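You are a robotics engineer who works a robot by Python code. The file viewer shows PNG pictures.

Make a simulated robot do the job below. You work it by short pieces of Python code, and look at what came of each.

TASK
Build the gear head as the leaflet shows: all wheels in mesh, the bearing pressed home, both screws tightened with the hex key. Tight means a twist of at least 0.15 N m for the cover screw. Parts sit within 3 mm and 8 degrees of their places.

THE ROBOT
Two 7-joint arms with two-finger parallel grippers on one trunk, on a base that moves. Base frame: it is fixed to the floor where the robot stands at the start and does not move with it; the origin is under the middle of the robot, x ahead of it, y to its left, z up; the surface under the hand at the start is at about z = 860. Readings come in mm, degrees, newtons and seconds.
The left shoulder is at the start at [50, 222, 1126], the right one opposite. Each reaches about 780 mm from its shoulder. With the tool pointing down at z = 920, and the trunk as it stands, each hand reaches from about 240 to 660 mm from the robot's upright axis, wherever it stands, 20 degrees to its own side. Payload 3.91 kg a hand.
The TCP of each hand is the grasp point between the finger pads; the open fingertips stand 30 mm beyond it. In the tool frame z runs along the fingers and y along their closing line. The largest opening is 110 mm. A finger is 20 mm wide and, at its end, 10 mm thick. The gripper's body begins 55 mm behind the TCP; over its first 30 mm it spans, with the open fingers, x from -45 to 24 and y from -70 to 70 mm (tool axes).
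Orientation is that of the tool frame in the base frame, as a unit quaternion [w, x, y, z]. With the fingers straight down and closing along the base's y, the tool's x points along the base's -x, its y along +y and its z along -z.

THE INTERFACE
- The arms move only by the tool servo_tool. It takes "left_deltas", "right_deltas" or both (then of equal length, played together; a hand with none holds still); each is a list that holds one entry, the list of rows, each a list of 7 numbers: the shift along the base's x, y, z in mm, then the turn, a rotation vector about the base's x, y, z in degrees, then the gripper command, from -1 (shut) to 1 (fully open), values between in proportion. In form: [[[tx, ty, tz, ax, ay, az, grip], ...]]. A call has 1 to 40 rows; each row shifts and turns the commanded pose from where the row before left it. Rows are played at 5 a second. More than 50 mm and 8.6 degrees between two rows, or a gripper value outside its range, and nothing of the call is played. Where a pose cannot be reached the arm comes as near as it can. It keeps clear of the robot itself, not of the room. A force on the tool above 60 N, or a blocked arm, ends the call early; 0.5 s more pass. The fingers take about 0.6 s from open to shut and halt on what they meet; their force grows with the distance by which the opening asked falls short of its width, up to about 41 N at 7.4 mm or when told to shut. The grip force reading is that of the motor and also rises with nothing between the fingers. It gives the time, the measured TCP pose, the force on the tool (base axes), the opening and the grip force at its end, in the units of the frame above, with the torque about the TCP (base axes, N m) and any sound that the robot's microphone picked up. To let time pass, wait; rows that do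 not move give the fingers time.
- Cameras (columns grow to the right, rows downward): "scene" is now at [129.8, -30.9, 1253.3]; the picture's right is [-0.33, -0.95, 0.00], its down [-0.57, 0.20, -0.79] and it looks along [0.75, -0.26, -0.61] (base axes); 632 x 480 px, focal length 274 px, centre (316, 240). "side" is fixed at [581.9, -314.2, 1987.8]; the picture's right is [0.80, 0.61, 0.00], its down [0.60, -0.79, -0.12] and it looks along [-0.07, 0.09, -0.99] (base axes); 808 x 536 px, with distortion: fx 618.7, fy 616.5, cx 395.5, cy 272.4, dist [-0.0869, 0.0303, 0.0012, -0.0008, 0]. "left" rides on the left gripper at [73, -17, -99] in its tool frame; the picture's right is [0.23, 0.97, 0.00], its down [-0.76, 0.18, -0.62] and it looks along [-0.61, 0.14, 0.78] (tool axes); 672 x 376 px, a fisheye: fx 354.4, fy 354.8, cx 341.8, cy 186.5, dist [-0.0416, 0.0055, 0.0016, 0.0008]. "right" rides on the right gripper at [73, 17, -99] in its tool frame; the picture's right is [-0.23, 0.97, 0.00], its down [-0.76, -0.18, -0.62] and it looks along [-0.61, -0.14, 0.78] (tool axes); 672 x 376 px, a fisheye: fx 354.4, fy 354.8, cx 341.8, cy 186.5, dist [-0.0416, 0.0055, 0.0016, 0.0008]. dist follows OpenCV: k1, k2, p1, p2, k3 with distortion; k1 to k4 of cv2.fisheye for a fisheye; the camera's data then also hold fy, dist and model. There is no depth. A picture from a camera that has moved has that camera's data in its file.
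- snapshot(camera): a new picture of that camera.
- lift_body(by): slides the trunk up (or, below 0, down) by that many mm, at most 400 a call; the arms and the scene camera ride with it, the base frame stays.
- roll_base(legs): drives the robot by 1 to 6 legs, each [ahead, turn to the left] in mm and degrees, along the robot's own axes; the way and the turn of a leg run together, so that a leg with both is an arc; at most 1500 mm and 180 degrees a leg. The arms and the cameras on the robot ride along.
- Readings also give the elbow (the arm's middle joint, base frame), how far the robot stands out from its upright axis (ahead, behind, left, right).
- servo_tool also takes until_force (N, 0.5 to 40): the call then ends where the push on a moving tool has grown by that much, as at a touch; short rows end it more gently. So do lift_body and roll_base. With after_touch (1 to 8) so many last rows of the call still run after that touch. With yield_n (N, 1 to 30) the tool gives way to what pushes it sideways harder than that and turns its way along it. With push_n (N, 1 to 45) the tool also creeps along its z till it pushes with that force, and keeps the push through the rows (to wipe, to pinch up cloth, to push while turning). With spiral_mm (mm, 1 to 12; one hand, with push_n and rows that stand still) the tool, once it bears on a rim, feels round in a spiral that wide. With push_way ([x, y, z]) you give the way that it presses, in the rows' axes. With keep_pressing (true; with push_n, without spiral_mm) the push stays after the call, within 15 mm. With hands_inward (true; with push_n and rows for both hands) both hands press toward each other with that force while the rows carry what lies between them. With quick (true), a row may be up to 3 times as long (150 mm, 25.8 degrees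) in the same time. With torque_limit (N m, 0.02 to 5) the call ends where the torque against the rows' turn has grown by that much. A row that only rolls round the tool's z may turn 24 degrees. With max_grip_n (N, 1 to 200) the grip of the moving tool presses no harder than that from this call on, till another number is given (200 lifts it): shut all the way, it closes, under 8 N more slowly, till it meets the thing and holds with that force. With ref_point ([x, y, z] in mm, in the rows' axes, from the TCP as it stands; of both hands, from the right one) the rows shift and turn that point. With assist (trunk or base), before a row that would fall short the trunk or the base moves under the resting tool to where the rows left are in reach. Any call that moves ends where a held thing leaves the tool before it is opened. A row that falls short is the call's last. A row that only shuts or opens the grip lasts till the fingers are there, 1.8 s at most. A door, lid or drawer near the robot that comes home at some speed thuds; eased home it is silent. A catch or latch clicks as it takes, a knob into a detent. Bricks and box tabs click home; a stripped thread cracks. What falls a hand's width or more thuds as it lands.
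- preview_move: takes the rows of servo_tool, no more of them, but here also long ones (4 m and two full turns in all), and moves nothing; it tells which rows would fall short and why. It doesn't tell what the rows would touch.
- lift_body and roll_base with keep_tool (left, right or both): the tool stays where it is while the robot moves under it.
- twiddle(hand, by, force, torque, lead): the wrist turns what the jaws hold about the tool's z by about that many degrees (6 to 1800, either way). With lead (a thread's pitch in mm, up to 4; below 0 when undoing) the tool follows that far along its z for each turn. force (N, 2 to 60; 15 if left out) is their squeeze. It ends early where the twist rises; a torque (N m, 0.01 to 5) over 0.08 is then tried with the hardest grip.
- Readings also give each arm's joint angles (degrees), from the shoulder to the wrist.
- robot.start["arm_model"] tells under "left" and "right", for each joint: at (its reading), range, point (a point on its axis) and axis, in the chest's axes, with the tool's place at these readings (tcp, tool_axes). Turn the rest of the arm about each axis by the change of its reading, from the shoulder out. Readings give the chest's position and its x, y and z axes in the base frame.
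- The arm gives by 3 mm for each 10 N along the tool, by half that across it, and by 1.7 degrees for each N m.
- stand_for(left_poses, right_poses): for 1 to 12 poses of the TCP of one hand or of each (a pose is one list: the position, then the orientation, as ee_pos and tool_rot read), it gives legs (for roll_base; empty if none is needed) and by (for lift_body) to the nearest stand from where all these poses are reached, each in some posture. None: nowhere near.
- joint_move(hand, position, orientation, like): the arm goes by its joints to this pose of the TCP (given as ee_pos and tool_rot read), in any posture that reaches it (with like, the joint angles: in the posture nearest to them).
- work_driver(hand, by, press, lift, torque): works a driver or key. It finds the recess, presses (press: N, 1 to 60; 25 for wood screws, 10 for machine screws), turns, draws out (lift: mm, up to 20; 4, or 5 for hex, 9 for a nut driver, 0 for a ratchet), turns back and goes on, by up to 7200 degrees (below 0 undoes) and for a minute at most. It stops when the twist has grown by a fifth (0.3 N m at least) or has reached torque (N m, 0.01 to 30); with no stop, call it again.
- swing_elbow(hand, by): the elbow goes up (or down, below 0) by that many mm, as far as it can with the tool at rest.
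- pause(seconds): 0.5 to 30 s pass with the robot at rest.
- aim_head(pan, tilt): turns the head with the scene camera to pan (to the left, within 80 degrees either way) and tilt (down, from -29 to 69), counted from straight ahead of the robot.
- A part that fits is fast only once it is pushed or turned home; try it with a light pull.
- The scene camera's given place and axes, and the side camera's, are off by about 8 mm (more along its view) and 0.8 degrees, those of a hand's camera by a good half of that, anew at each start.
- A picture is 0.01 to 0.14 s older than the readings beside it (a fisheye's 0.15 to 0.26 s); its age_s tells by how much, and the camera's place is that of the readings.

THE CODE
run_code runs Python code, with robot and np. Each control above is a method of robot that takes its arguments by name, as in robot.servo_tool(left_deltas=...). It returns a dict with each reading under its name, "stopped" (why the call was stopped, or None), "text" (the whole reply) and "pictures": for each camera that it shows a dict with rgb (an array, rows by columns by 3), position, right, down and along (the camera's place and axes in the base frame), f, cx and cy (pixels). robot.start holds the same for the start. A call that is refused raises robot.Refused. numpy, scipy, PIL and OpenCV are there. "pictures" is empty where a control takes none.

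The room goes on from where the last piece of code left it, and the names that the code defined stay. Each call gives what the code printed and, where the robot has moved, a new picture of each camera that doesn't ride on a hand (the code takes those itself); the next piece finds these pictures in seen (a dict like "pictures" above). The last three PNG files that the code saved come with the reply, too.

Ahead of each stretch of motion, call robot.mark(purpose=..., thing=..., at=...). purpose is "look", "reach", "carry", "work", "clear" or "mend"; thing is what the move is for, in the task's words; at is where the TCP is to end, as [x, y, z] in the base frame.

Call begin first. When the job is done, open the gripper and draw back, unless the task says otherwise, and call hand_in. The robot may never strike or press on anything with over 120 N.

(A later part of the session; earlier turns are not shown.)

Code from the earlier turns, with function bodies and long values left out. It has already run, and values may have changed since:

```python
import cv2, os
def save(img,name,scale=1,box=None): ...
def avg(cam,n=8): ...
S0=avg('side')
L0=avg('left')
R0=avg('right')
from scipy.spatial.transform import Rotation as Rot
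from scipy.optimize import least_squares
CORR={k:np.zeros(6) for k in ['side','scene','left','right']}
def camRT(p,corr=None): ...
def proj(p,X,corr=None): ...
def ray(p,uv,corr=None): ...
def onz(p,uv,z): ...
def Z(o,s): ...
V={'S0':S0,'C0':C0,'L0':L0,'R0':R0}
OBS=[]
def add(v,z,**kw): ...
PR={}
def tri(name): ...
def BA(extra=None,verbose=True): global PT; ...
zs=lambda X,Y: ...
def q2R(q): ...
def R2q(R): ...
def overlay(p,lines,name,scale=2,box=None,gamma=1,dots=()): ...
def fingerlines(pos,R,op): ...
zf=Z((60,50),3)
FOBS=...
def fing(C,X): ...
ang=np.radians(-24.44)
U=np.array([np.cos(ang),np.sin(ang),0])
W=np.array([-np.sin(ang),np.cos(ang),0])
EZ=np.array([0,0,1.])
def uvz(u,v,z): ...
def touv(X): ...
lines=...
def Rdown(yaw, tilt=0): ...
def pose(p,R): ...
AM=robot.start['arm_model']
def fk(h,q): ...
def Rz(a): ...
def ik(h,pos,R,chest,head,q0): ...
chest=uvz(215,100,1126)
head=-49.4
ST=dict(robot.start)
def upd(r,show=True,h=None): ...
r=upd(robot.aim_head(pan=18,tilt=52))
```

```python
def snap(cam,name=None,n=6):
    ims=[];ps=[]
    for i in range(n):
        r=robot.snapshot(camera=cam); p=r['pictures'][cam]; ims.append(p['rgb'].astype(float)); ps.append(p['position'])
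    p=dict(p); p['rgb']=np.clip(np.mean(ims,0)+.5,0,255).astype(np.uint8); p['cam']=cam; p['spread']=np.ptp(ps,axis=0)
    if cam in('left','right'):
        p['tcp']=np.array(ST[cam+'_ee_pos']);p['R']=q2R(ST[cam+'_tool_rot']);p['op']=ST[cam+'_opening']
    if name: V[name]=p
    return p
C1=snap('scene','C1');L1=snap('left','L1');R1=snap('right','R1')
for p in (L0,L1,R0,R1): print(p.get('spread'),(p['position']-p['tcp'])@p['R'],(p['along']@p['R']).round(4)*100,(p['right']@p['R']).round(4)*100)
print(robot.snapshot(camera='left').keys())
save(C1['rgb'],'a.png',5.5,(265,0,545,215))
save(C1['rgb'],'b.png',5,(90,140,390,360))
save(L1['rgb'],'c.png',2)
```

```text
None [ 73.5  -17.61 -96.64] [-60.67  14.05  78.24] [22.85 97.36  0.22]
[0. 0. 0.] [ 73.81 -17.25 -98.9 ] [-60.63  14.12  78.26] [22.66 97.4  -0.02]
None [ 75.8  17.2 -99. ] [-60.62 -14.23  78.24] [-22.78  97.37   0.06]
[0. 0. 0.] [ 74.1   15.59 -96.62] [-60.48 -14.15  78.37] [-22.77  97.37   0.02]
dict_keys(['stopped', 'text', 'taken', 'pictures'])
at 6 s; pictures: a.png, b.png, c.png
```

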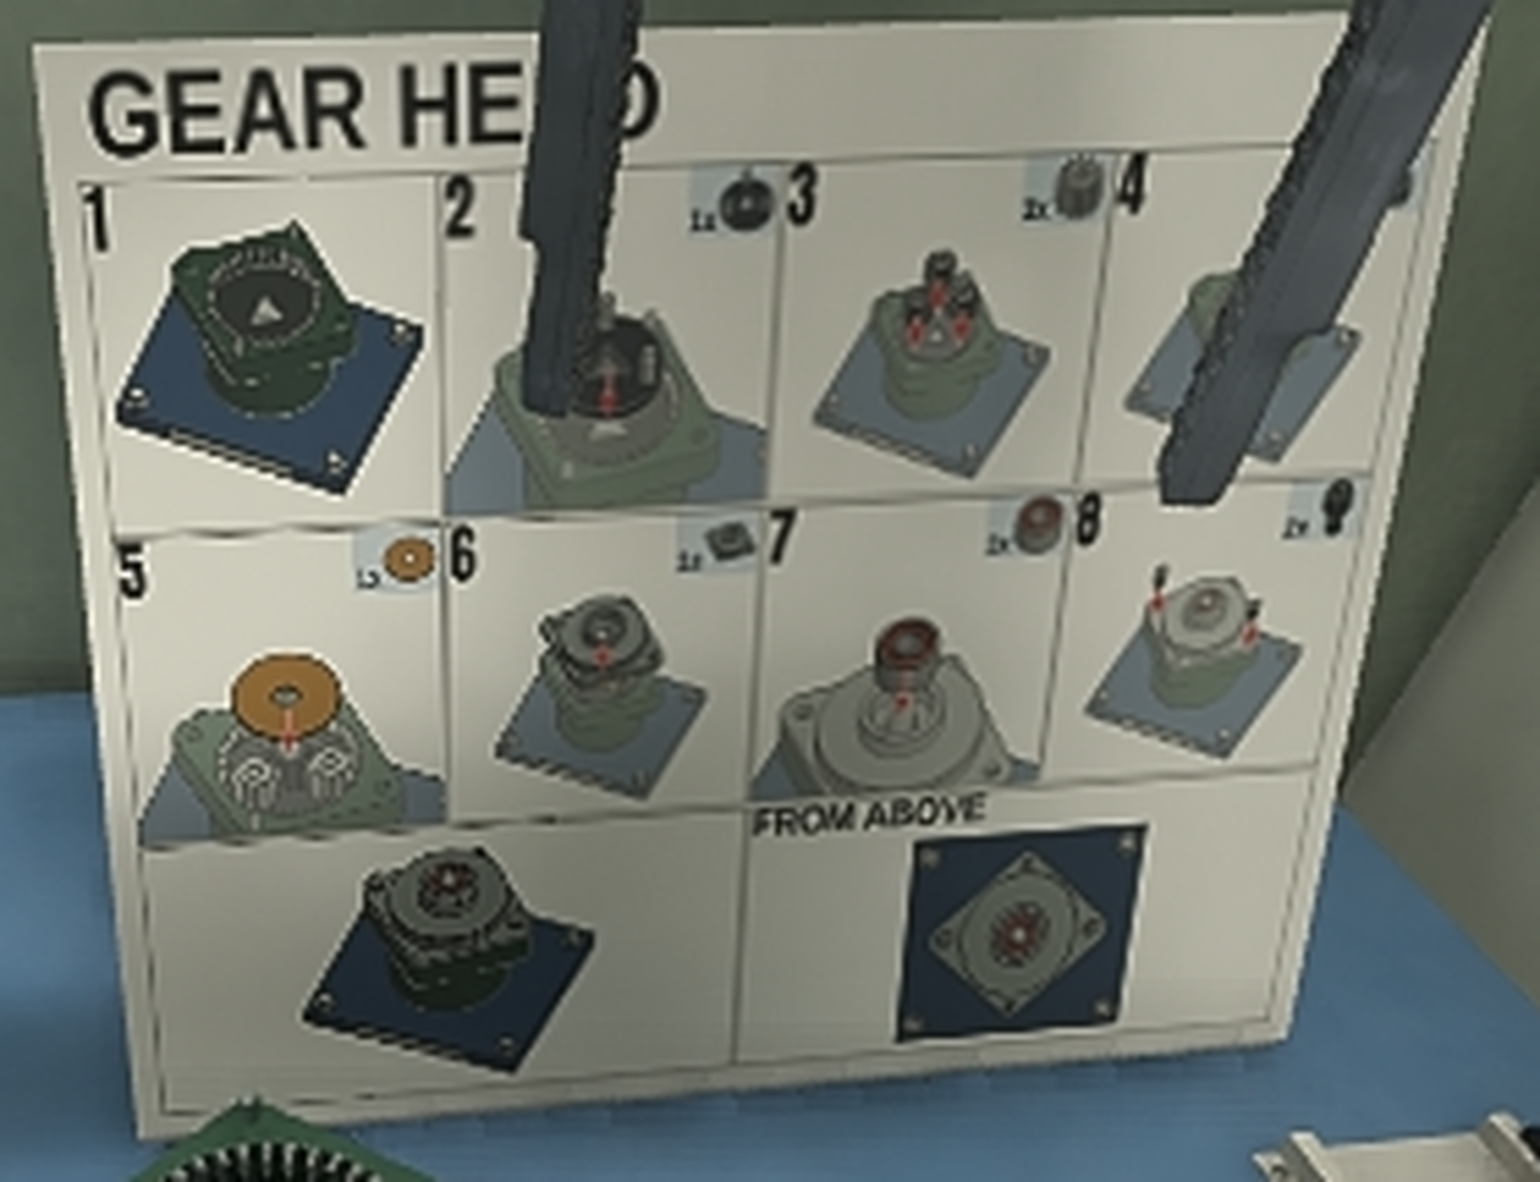

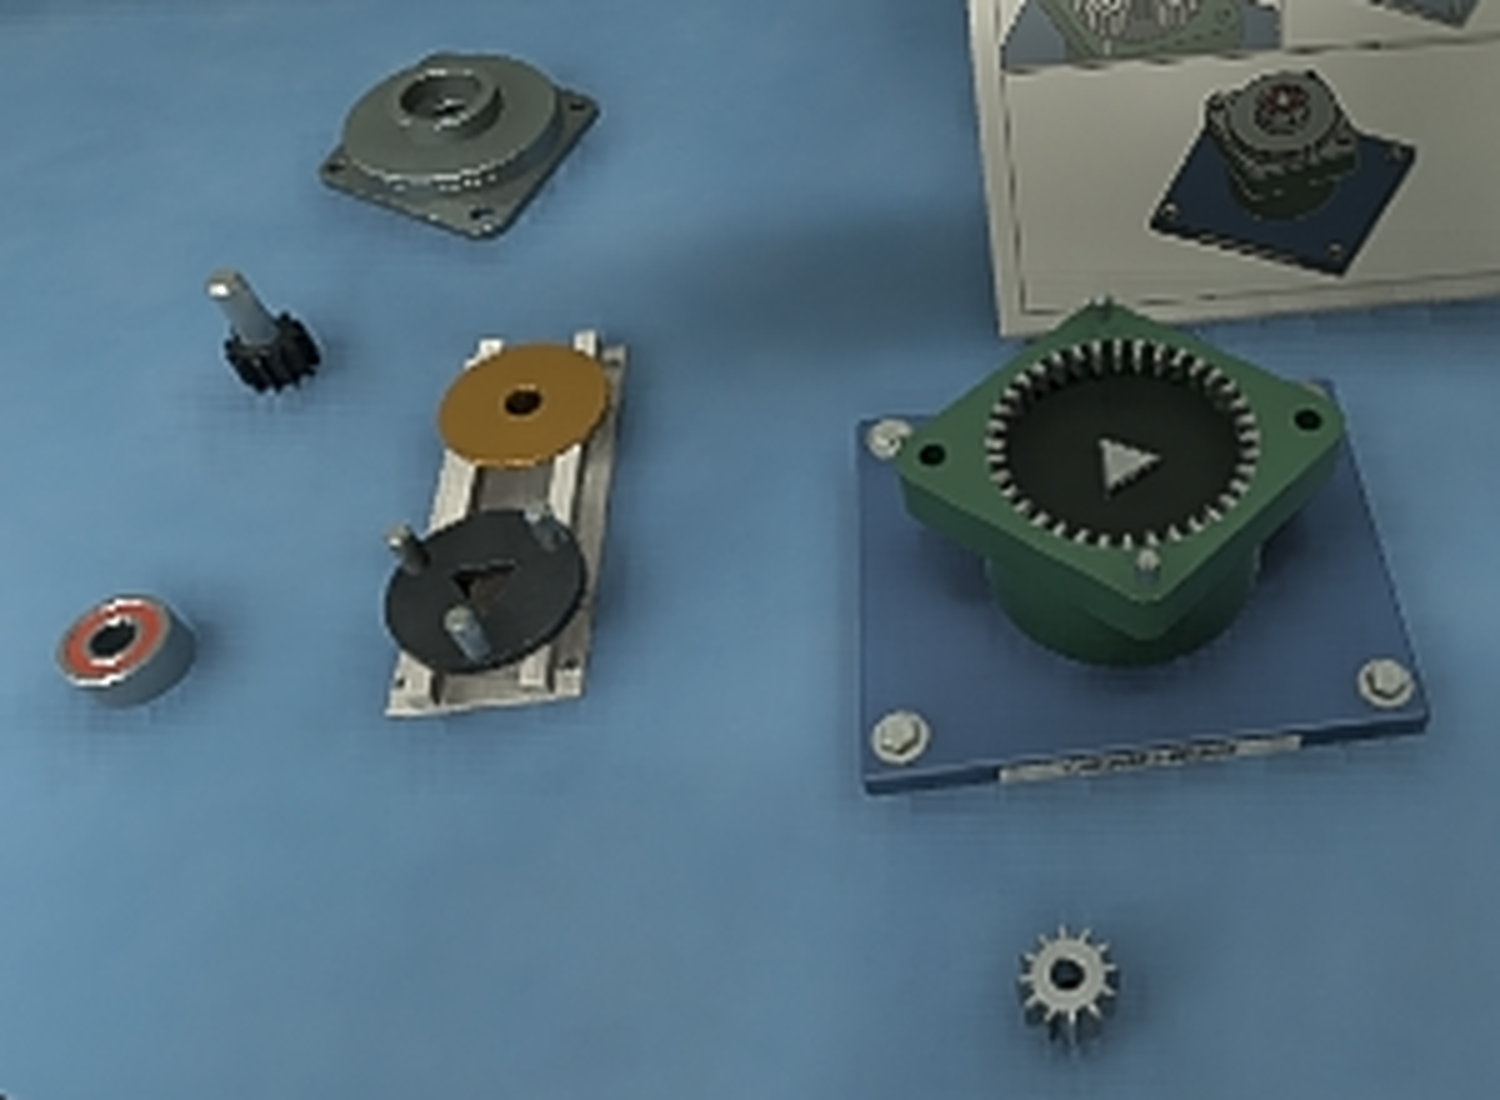

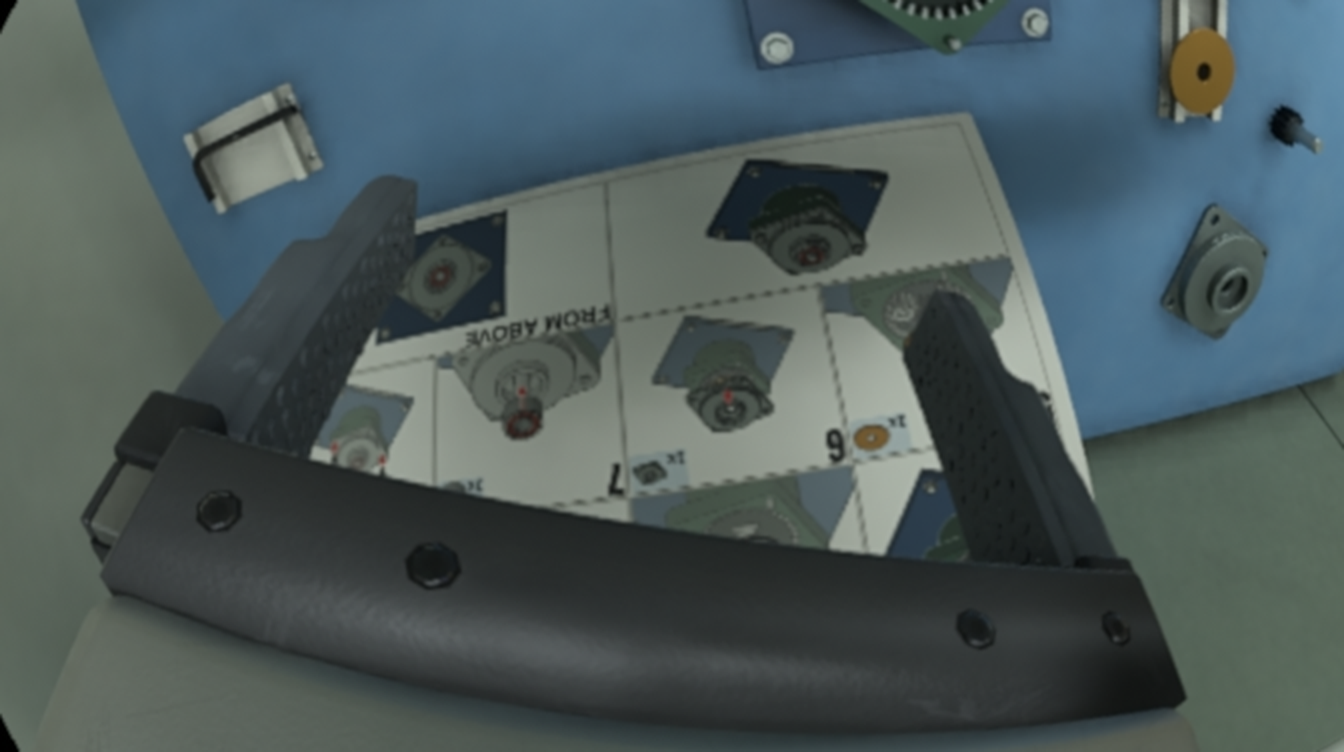

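```python
from scipy.ndimage import gaussian_filter1d
NOM={'left':np.array([73.3,-17.1,-98.7]),'right':np.array([73.3,17.1,-98.7])}
def meas(h): return np.array(ST[h+'_ee_pos'],float), q2R(ST[h+'_tool_rot'])
def fkpose(h):
    a,b,_=fk(h,ST[h+'_joint angles']); Rc=np.array(ST['chest axes']).T
    return Rc@a+np.array(ST['chest position']), Rc@b
CMD={h:[meas(h)[0],meas(h)[1],1.0] for h in('left','right')}
def G(op): return float(np.clip(op/55-1,-1,1))
def mkrows(h,wps,v=40,w=7.5,rnd=12,ease=True,start=None,nmin=1,n=None):
    # wps: list of (pos,R or None,grip or None); rounded corners, eased speed
    p0,R0_,g0=start or CMD[h]
    Ps=[np.array(p0,float)];Rs=[R0_];Gs=[g0]
    for wp in wps:
        Ps.append(np.array(wp[0],float)); Rs.append(Rs[-1] if len(wp)<2 or wp[1] is None else wp[1]); Gs.append(Gs[-1] if len(wp)<3 or wp[2] is None else wp[2])
    D=[];Q=[];Gd=[]
    for i in range(len(wps)):
        rv=Rot.from_matrix(Rs[i+1]@Rs[i].T).as_rotvec()
        L=max(np.linalg.norm(Ps[i+1]-Ps[i]),np.degrees(np.linalg.norm(rv))*v/w,1e-3); m=max(int(L*2),2)
        for t in np.arange(m)/m:
            D.append(Ps[i]+t*(Ps[i+1]-Ps[i])); Q.append((Rot.from_rotvec(rv*t)*Rot.from_matrix(Rs[i])).as_quat()); Gd.append(Gs[i]+t*(Gs[i+1]-Gs[i]))
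    D.append(Ps[-1]);Q.append(Rot.from_matrix(Rs[-1]).as_quat());Gd.append(Gs[-1])
    D=np.array(D);Q=np.array(Q);Gd=np.array(Gd)
    for i in range(1,len(Q)):
        if Q[i]@Q[i-1]<0: Q[i]*=-1
    A=np.c_[D,Q]
    if len(wps)>1 and rnd>0:
        k=min(len(A)-1,int(rnd*8)); B=np.r_[2*A[0]-A[k:0:-1],A,2*A[-1]-A[-2:-k-2:-1]]
        A2=gaussian_filter1d(B,rnd*2,axis=0,radius=k)[k:k+len(A)]; A2[0]=A[0];A2[-1]=A[-1];A=A2
    Ltot=(len(A)-1)/2
    def prof(n):
        s=np.ones(n)
        if ease and n>=3:
            for i,f in enumerate((.35,.7)):
                if 2*i+2<n+0: s[i]=f;s[-1-i]=f
        return s
    if n is None:
        n=nmin
        while prof(n).sum()*v<Ltot: n+=1
    s=np.r_[0,np.cumsum(prof(n))]/prof(n).sum()*(len(A)-1)
    A=np.array([np.interp(s,np.arange(len(A)),A[:,j]) for j in range(7)]).T; g=np.interp(s,np.arange(len(Gd)),Gd)
    rows=[]
    for i in range(n):
        rv=(Rot.from_quat(A[i+1,3:])*Rot.from_quat(A[i,3:]).inv()).as_rotvec()
        rows.append([float(a) for a in np.r_[A[i+1,:3]-A[i,:3],np.degrees(rv),np.clip(g[i+1],-1,1)]])
    return rows,[Ps[-1],Rs[-1],Gs[-1]]
LOG=[]
def yawtilt(R):
    return np.degrees(np.arctan2(-R[0,1],R[1,1])), np.degrees(R[:2,2])
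def report(h):
    p,R=meas(h); pf,Rf=fkpose(h); c=CMD[h]
    LOG.append((h,c[0].copy(),p,pf))
    print('  cmd',c[0],'meas-cmd',p-c[0],'fk-cmd',pf-c[0],'rot',np.degrees(Rot.from_matrix(R@c[1].T).as_rotvec()),'yaw',round(yawtilt(R)[0],2))
def go(h,wps,v=40,w=7.5,rnd=12,ease=True,hold=0,nmin=1,preview=False,**kw):
    rows,end=mkrows(h,wps,v,w,rnd,ease,nmin=nmin)
    rows+=[[0,0,0,0,0,0,end[2]]]*hold
    if preview:
        print(len(rows),robot.preview_move(**{h+'_deltas':[rows]})['text']); return
    r=upd(robot.servo_tool(**{h+'_deltas':[rows]},**kw),h=h)
    CMD[h]=end; report(h)
    if r['stopped']:
        print('STOPPED',r['stopped']); CMD[h]=[(meas(h)[0]+fkpose(h)[0])/2,end[1],end[2]]
    return r
wp=[((625,-90,1020),Rdown(-25),G(66)),((641.5,-34.3,950),Rdown(-20),G(62))]
go('left',wp,preview=True)
robot.mark(purpose='reach',thing='planet carrier',at=[641.5,-34.3,917])
go('left',wp,rnd=20)
L2=snap('left','L2'); print(L2['position']-L2['R']@NOM['left'])
save(L2['rgb'],'a.png',2)
overlay(L2,[],'b.png',6,(220,20,470,250),gamma=.7)
```

```text
12 every row is in reach
clock: 8.5 | left_ee_pos: [642.4, -33.6, 948.6] | left_tool_rot: [-0.001, 0.173, 0.985, -0.002] | left_wrist_force: [-0.9, -0.9, 0.4] | left_wrist_torque: [-0.05, 0.0, -0.02] | left_opening: 61.9 | left_gripper_force: 0.0 | left_joint angles: [98.7, 83.2, -96.2, 136.5, 92.6, -90.8, 83.4] | left joints allow a turn about the tool's z of: [250.0, -80.0] | robot x, y, heading: [229.4, 0.1, -49.9] | chest position: [227.6, 0.7, 1127.0]
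  cmd [641.5 -34.3 950. ] meas-cmd [ 0.9  0.7 -1.4] fk-cmd [ 1.06  0.54 -1.26] rot [-0.21  0.15  0.08] yaw -19.92
[642.28 -35.66 947.93]
at 9 s; pictures: scene, side, a.png, b.png
```

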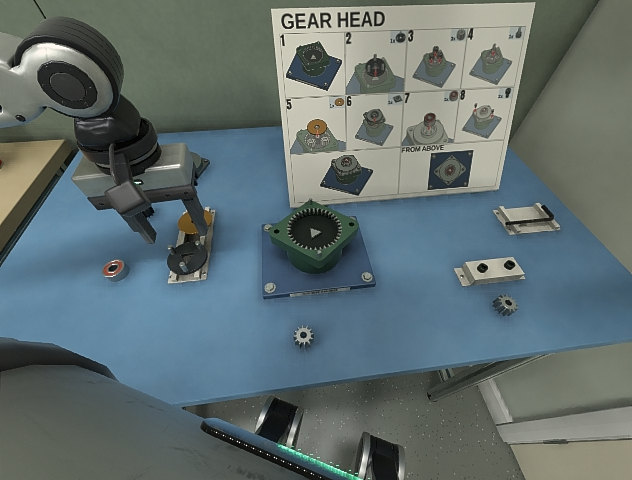

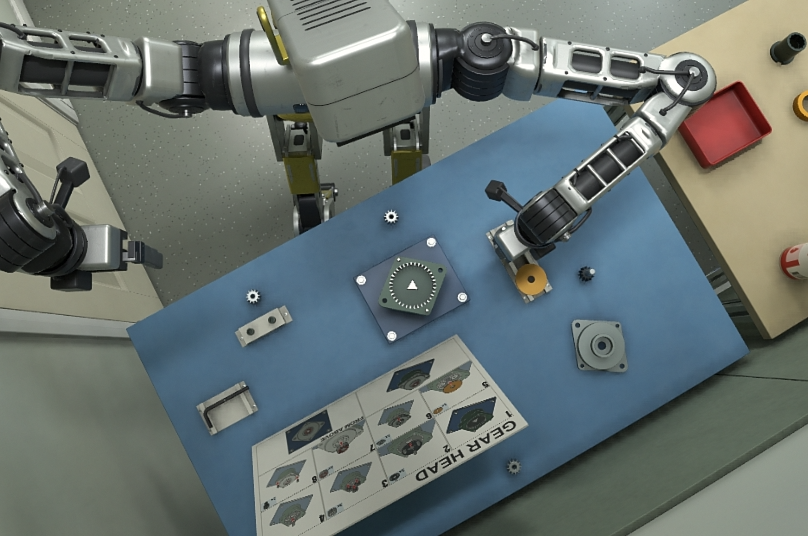

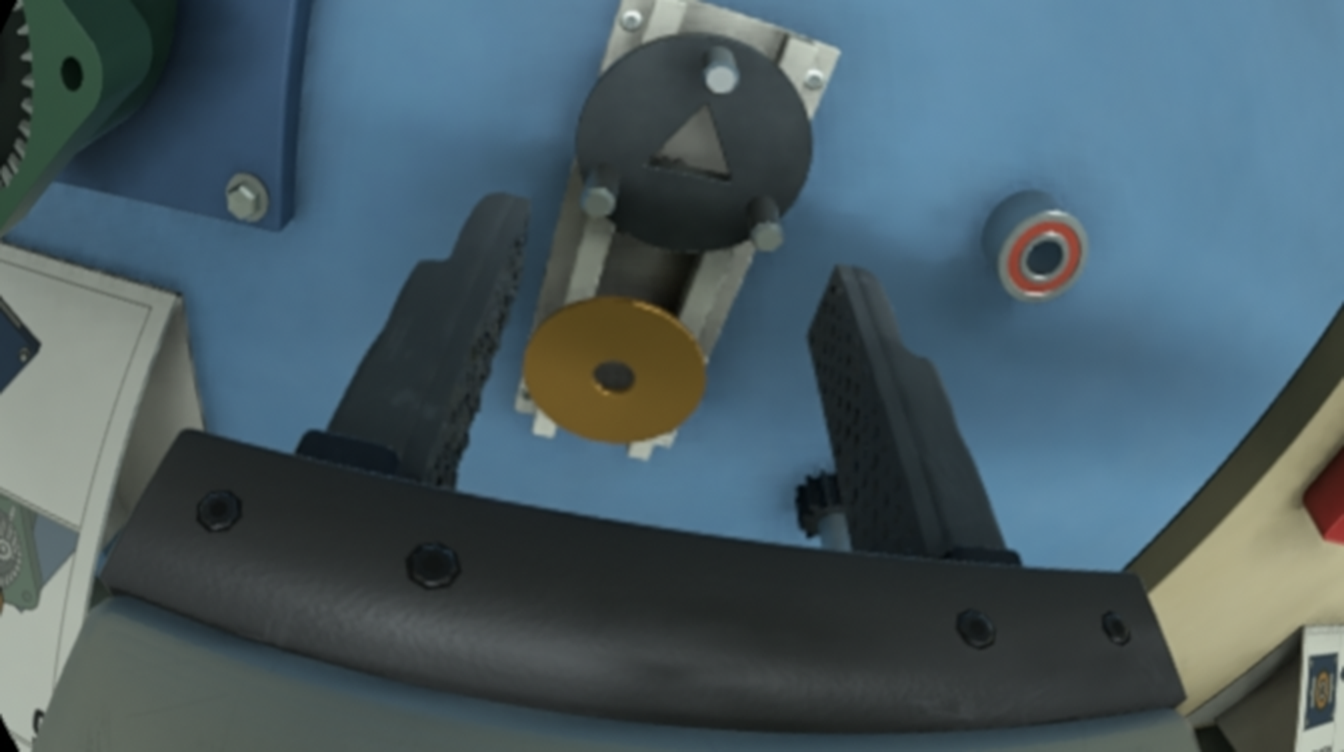

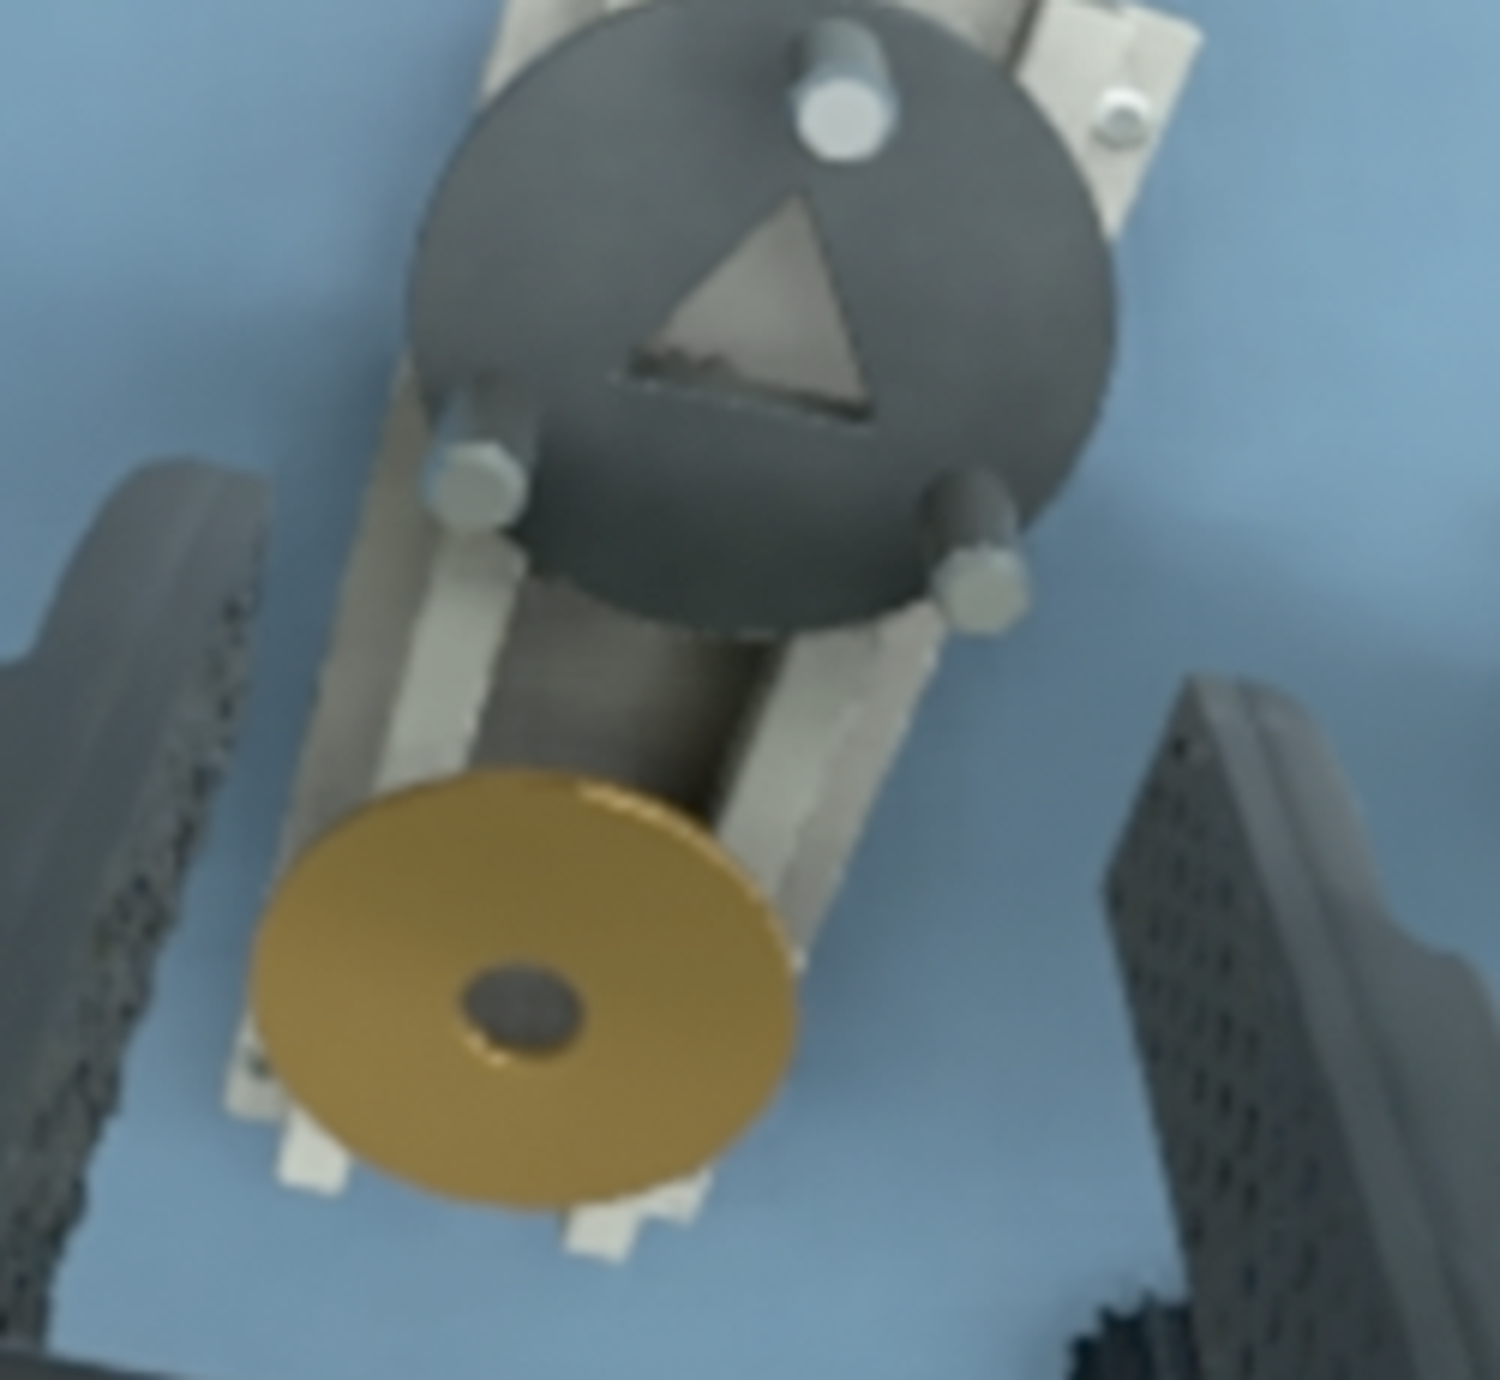

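```python
def ortho(R):
    u,s,vt=np.linalg.svd(R); return u@vt
AX={}
for h,ps in(('left',[L0,L1,L2]),('right',[R0,R1])):
    AX[h]=ortho(np.mean([p['R'].T@np.array([p['right'],p['down'],p['along']]).T for p in ps],0))
def fixview(p,pf=None):
    h=p['cam']; Rc=np.array([p['right'],p['down'],p['along']]).T
    R=ortho(p['R']+Rc@AX[h].T); l=[p['tcp'],p['position']-R@NOM[h]]+([pf] if pf is not None else [])
    p['tcp']=np.mean(l,0); p['R']=R; p['fixed']=True
fixview(L0,np.array([451.2,18.9,1137.1]));fixview(R0,np.array([340.3,-288,1236.9]));fixview(L1);fixview(R1);fixview(L2,fkpose('left')[0])
def toolpose(p,off=None):
    o=p.get('off',np.zeros(6)) if off is None else off
    return p['tcp']+o[:3], Rot.from_rotvec(np.radians(o[3:])).as_matrix()@p['R']
def camRT(p,corr=None):
    h=p['cam']; c=CORR[h] if corr is None else corr[:6]
    o=corr[6:] if corr is not None and len(corr)>6 else p.get('off',np.zeros(6))
    if h in NOM:
        t,Rt=toolpose(p,o); R=Rt@AX[h]; t=t+Rt@NOM[h]
    else:
        R=Rot.from_rotvec(np.radians(o[3:])).as_matrix()@ortho(np.array([p['right'],p['down'],p['along']]).T); t=np.array(p['position'],float)+o[:3]
    return R@Rot.from_rotvec(np.radians(c[3:])).as_matrix(), t+R@c[:3]
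_snap=snap
def snap(cam,name=None,n=6):
    p=_snap(cam,name,n)
    if cam in NOM: fixview(p,fkpose(cam)[0]); p['cmd']=CMD[cam][0].copy()
    return p
def BA(show=(),extra=None):
    global PT,SD
    from collections import Counter
    from scipy.sparse import lil_matrix
    cnt=Counter(o[1] for o in OBS); names=[k for k in cnt if cnt[k]>1]
    cams=list(CORR); idx={n:i for i,n in enumerate(names)}; byv={}
    for v,k,uv,s in OBS:
        if k in idx: byv.setdefault(v,[]).append((idx[k],uv,s))
    vs=list(byv); nv=len(vs); B={v:([a[0] for a in l],np.array([a[1] for a in l]),np.array([a[2] for a in l])[:,None]) for v,l in byv.items()}
    x0=np.r_[np.concatenate([CORR[c] for c in cams]),np.concatenate([V[v].get('off',np.zeros(6)) for v in vs]),np.concatenate([PT[n] if n in PT else tri(n) for n in names])]
    k0=24+6*nv
    def f(x):
        C={c:x[6*i:6*i+6] for i,c in enumerate(cams)}; O=x[24:k0].reshape(-1,6); X=x[k0:].reshape(-1,3); r=[]
        for j,v in enumerate(vs):
            ii,uv,sg=B[v]; r.append(((proj(V[v],X[ii],np.r_[C[V[v]['cam']],O[j]])-uv)/sg).ravel())
        for j,v in enumerate(vs):
            c=V[v]['cam']; r.append(O[j]/({'side':np.ones(6)*.01,'scene':np.array([1,1,1,.08,.08,.08])}.get(c,np.array([.6,.6,.6,.06,.06,.06]))))
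        for c in cams: r.append(C[c]/(np.array([5,5,10,.5,.5,.5])*(1 if c in('side','scene') else .6)))
        for n,(xyz,sg) in PR.items():
            if n in idx: r.append((X[idx[n]]-xyz)/sg)
        r.append(fing(C,None)/FS)
        if extra: r.append(extra({n:X[i] for n,i in idx.items()}))
        return np.concatenate(r)
    s=least_squares(f,x0,loss='soft_l1',f_scale=2,x_scale='jac',max_nfev=15)
    for i,c in enumerate(cams): CORR[c]=s.x[6*i:6*i+6]
    for j,v in enumerate(vs): V[v]['off']=s.x[24+6*j:30+6*j]
    X=s.x[k0:].reshape(-1,3); PT={n:X[i] for n,i in idx.items()}
    sd=np.sqrt(np.diag(np.linalg.inv(s.jac.T@s.jac)))
    print('rms',np.sqrt(np.mean(s.fun**2)).round(2),'max',np.abs(s.fun).max().round(2))
    for i,c in enumerate(cams): print(c,CORR[c],sd[6*i:6*i+6])
    for v in vs[-3:]: print(v,V[v]['off'])
    for v,k,uv,sg in OBS:
        if k in PT:
            e=proj(V[v],PT[k])-uv
            if np.abs(e).max()/sg>2: print('  outlier',v,k,e)
    for n in (names if show=='all' else show): print(n,PT[n],sd[k0+3*idx[n]:k0+3+3*idx[n]])
FS=1.0
TV={h:dict({k:V[v][k] for k in('f','fy','cx','cy','dist','model','cam')},tcp=np.zeros(3),R=np.eye(3)) for h,v in(('left','L0'),('right','R0'))}
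def fing(C,X):
    r=[]
    for h in NOM:
        l=[a for a in FOBS if V[a[0]]['cam']==h]
        r.append((proj(TV[h],[[x,s*V[v]['op']/2,30] for v,(x,s),uv in l],C[h])-np.array([a[2] for a in l])).ravel())
    return np.concatenate(r)
z=Z((220,20),6)
FOBS+=[('L2',(10,-1),z(272,478)),('L2',(10,1),z(1190,672)),('L2',(-10,1),z(1098,885))]
add('L2',z,cN=(842,120),cR=(481,487),cL=(984,592),wash=(520,1013),u1=(802,190,.6),u2=(612,377,.6),u3=(877,425,.6),rk=(1121,119))
add('L2',Z((0,0),2),bear=(1043,257,.6),hL=(72,73,.6),bBL=(244,200,.8))
add('C1',Z((90,140),5),pA=(1067,973),bFL=(900,733),bFR=(1387,681),dN=(1147,559),dF=(1101,297,.7),hL=(932,455),hR=(1307,419),t3=(1101,437,.7),t2=(1160,456,.7),t1=(1108,491,.7),bear=(113,640),wash=(521,402),cN=(457,618),cL=(396,539),cR=(536,513),sun=(222,285),vN=(482,214),vL=(335,167),vR=(578,105),vC=(447,93))
add('L1',Z((0,0),2),bBR=(777,48,.6),bBL=(1036,22,.6),dF=(955,44,.6),wash=(1204,72,.6),sun=(1316,145,.7),vN=(1214,217,.6),vR=(1170,301,.6),vC=(1234,288,.8))
add('S0',Z((340,190),5),bBL=(611,536))
def geo(X):
    r=[]
    for a,b in(('cN','cL'),('cL','cR'),('cR','cN')): r+=[(X[a][2]-X[b][2])/.1]
    for a,b in(('t1','t2'),('t2','t3'),('hL','hR'),('dN','dF'),('pA','pB'),('s1','s2'),('vN','vL'),('vL','vR')): r+=[(X[a][2]-X[b][2])/.1]
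    return np.array(r)
import time; t=time.time(); BA('all',geo); print(time.time()-t, fing(CORR,None))
for a,b in(('cN','cL'),('cL','cR'),('cR','cN')): print(np.linalg.norm(PT[a]-PT[b]))
```

```text
rms 0.52 max 2.28
side [0.37 0.72 1.35 0.32 0.14 0.44] [3.09 3.64 2.28 0.19 0.16 0.12]
scene [-0.95  1.03 -0.61 -0.42  0.29 -0.35] [1.34 1.64 1.12 0.18 0.14 0.12]
left [ 1.34 -1.07  4.41 -0.31  0.08 -0.13] [0.38 0.43 0.58 0.15 0.12 0.1 ]
right [ 4.36  0.39  9.33 -0.35  0.03  0.02] [0.5  0.51 0.65 0.15 0.14 0.13]
L2 [-1.35 -0.39  0.5   0.    0.01  0.01]
C1 [-0.07  0.2   0.1   0.01  0.02  0.01]
L1 [-0.24  0.21  0.01  0.01 -0.01 -0.02]
  outlier L1 vC [-1.1   1.83]
pA [ 430.88 -123.39  876.91] [0.79 0.65 1.4 ]
bFL [ 517.43 -117.01  873.71] [0.93 0.64 1.58]
bFR [ 456.93 -249.47  873.48] [0.85 0.73 1.56]
bBR [ 562.07 -297.39  872.81] [1.04 0.76 2.05]
dN [ 494.58 -186.6   937.83] [0.73 0.58 1.03]
dF [ 585.26 -227.59  937.82] [0.89 0.64 1.03]
hL [ 562.49 -157.19  929.43] [0.8  0.58 0.97]
hR [ 517.32 -257.03  929.44] [0.78 0.67 0.97]
t1 [ 533.19 -197.54  918.35] [0.95 0.76 1.2 ]
t2 [ 535.72 -217.45  918.36] [0.96 0.79 1.2 ]
t3 [ 551.48 -206.53  918.36] [1.   0.77 1.2 ]
bear [671.33  71.34 874.03] [1.31 0.84 1.42]
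wash [703.53 -62.86 873.08] [1.29 0.65 1.27]
cN [609.31 -21.85 891.79] [0.95 0.57 1.16]
cL [649.64 -14.06 891.79] [1.09 0.61 1.16]
cR [635.88 -52.86 891.79] [1.02 0.58 1.16]
sun [781.16   8.5  900.87] [1.53 0.86 1.39]
vN [822.14 -78.59 863.54] [1.58 0.86 1.42]
vL [882.42 -35.05 863.54] [1.78 1.01 1.42]
vR [ 871.33 -134.11  863.54] [1.69 0.97 1.42]
vC [874.91 -86.07 885.66] [1.79 1.02 1.66]
pB [ 318.9  -390.45  876.91] [0.87 1.01 1.41]
s1 [ 374.19 -402.88  884.46] [0.9  1.03 1.68]
s2 [ 356.22 -442.53  884.46] [0.94 1.14 1.68]
kt [ 413.51 -523.44  872.57] [1.26 1.7  2.37]
ks [ 404.71 -619.74  874.7 ] [1.37 2.04 2.39]
k1 [ 403.27 -528.63  863.68] [1.08 1.43 1.83]
k2 [ 439.9  -545.34  862.75] [1.13 1.47 1.83]
q1 [ 383.86 -380.36  863.4 ] [0.91 1.   1.77]
lTL [ 792.   -287.01 1121.98] [1.43 1.13 1.35]
lBR [ 480.49 -604.95  862.1 ] [1.27 1.65 2.04]
bBL [ 622.3  -164.99  873.78] [1.01 0.72 1.27]
0.7667081356048584 [ 1.06 -0.83  0.96  2.09 -0.61 -1.03 -0.87  0.93  1.67 -0.51 -0.62 -1.26 -0.74  1.51  0.31 -0.04 -0.16 -1.39  0.11  0.99]
41.074656405622854
41.16444869840541
40.83257747060569
at 9 s; pictures: none, as the robot has not moved
```

```python
FW=10.5
def fing(C,X):
    r=[]
    for h in NOM:
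        l=[a for a in FOBS if V[a[0]]['cam']==h]
        r.append((proj(TV[h],[[x*FW/10,s*V[v]['op']/2,30] for v,(x,s),uv in l],C[h])-np.array([a[2] for a in l])).ravel())
    return np.concatenate(r)
def geo2(X):
    d=lambda a,b:np.linalg.norm(X[a]-X[b])
    return np.r_[geo(X),(d('hL','hR')-110)/.3,(d('dN','dF')-100)/.3,(d('bFL','bFR')-146)/.3,(d('bFR','bBR')-116)/.3]
add('S0',Z((340,190),5),u1=(826,225,.8),u2=(832,290,.8),u3=(885,254,.8))
add('C1',Z((90,140),5),u1=(477,618,1),u2=(517,565,.8),u3=(450,579,.8))
BA(['cN','cL','cR','u1','u2','u3','hL','hR','dN','dF','t1','t2','t3','pA','wash','bear','sun'],geo2); print(fing(CORR,None))
def circ(c,r,z=None,n=48):
    a=np.linspace(0,2*np.pi,n+1); return np.c_[c[0]+r*np.cos(a),c[1]+r*np.sin(a),np.full(n+1,c[2] if z is None else z)]
def phase3(l):
    X=np.array(l); c=X.mean(0); d=X-c; a=np.arctan2(d[:,1],d[:,0]); return c,np.hypot(d[:,0],d[:,1]).mean(),np.degrees(np.angle(np.exp(3j*a).mean()))/3
print(phase3([PT[k] for k in('cN','cL','cR')]),phase3([PT[k] for k in('u1','u2','u3')]),phase3([PT[k] for k in('t1','t2','t3')]))
def rect(p,c,z,half=45,res=.1,yaw=0):
    n=int(2*half/res); g=(np.arange(n)+.5)*res-half
    a,b=np.meshgrid(-g,-g,indexing='ij')  # rows: -x, cols: -y  (x up, y left)
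    X=np.stack([a,b,0*a],-1)@Rz(yaw).T+np.array([c[0],c[1],z]); q=proj(p,X).astype(np.float32)
    return cv2.remap(p['rgb'],q[...,0],q[...,1],cv2.INTER_CUBIC)
def gam(im,g=.7): return (255*(im/255.)**g).astype(np.uint8)
cc=phase3([PT[k] for k in('cN','cL','cR')])[0]; HC=(PT['hL']+PT['hR']+PT['dN']+PT['dF'])/4; HC[2]=PT['hL'][2]; print(HC)
overlay(L2,[circ(cc,30,876.5)]+[circ(PT[k],4,876.5) for k in('cN','cL','cR')]+[circ(PT['wash'],29),circ(PT['wash'],6),circ(PT['bear'],15),circ(PT['bear'],15,860),circ(PT['bear'],5)],'a.png',5,(250,0,560,235),gamma=.7)
overlay(C1,[circ(HC,34.5),circ(HC,34.5,915)],'b.png',12,(265,195,365,275),gamma=.5)
overlay(L0,[circ(HC,34.5),circ(HC,34.5,915)],'c.png',10,(65,25,180,135),gamma=.5)
```

```text
rms 0.57 max 3.73
side [ 0.76  1.19 -1.81  0.29  0.15  0.48] [3.09 3.64 1.71 0.19 0.16 0.12]
scene [-1.58  2.62 -0.67 -0.3   0.32 -0.3 ] [1.33 1.61 1.06 0.18 0.14 0.12]
left [ 1.34 -1.81  4.91 -0.49  0.1  -0.08] [0.36 0.42 0.54 0.14 0.12 0.1 ]
right [ 4.41  0.03  9.16 -0.4  -0.03  0.05] [0.49 0.56 0.65 0.15 0.13 0.13]
L2 [-0.37  0.    0.1   0.01  0.01  0.01]
C1 [ 0.24 -0.1  -0.01  0.01  0.    0.  ]
L1 [-0.2  -0.05 -0.02 -0.   -0.01 -0.04]
  outlier L1 vC [-1.19  1.86]
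cN [610.85 -21.37 889.52] [0.71 0.53 1.03]
cL [651.53 -13.53 889.52] [0.83 0.57 1.03]
cR [637.62 -52.61 889.52] [0.77 0.56 1.03]
u1 [620.22 -24.91 875.72] [1.12 0.59 2.84]
u2 [635.79 -42.54 873.71] [1.24 0.65 2.64]
u3 [644.03 -20.61 870.89] [1.35 0.63 2.66]
hL [ 563.58 -157.3   927.52] [0.63 0.55 0.8 ]
hR [ 518.19 -257.48  927.53] [0.69 0.58 0.8 ]
dN [ 495.42 -186.75  935.84] [0.64 0.56 0.88]
dF [ 586.52 -227.99  935.83] [0.68 0.58 0.88]
t1 [ 534.28 -197.8   916.21] [0.86 0.74 1.05]
t2 [ 536.81 -217.81  916.22] [0.86 0.76 1.05]
t3 [ 552.66 -206.86  916.22] [0.89 0.75 1.05]
pA [ 431.64 -123.18  874.3 ] [0.71 0.64 1.21]
wash [705.61 -62.67 871.13] [1.   0.63 1.14]
bear [673.22  72.18 872.17] [1.05 0.77 1.3 ]
sun [783.54   8.94 899.13] [1.21 0.83 1.3 ]
[ 0.35 -1.39  0.28  3.73  0.17 -1.51 -1.08  2.25  1.32 -1.1  -0.06 -1.79 -1.02  2.94  0.2  -0.3  -0.13 -1.93  0.28  2.58]
(array([633.33, -29.17, 889.52]), np.float64(23.875788700134837), np.float64(40.63774069877301)) (array([633.35, -29.35, 873.44]), np.float64(13.692333910156675), np.float64(40.36882448609624)) (array([ 541.25, -207.49,  916.22]), np.float64(11.532973795449584), np.float64(5.204485786411187))
[ 540.93 -207.38  927.52]
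at 9 s; pictures: a.png, b.png, c.png
```

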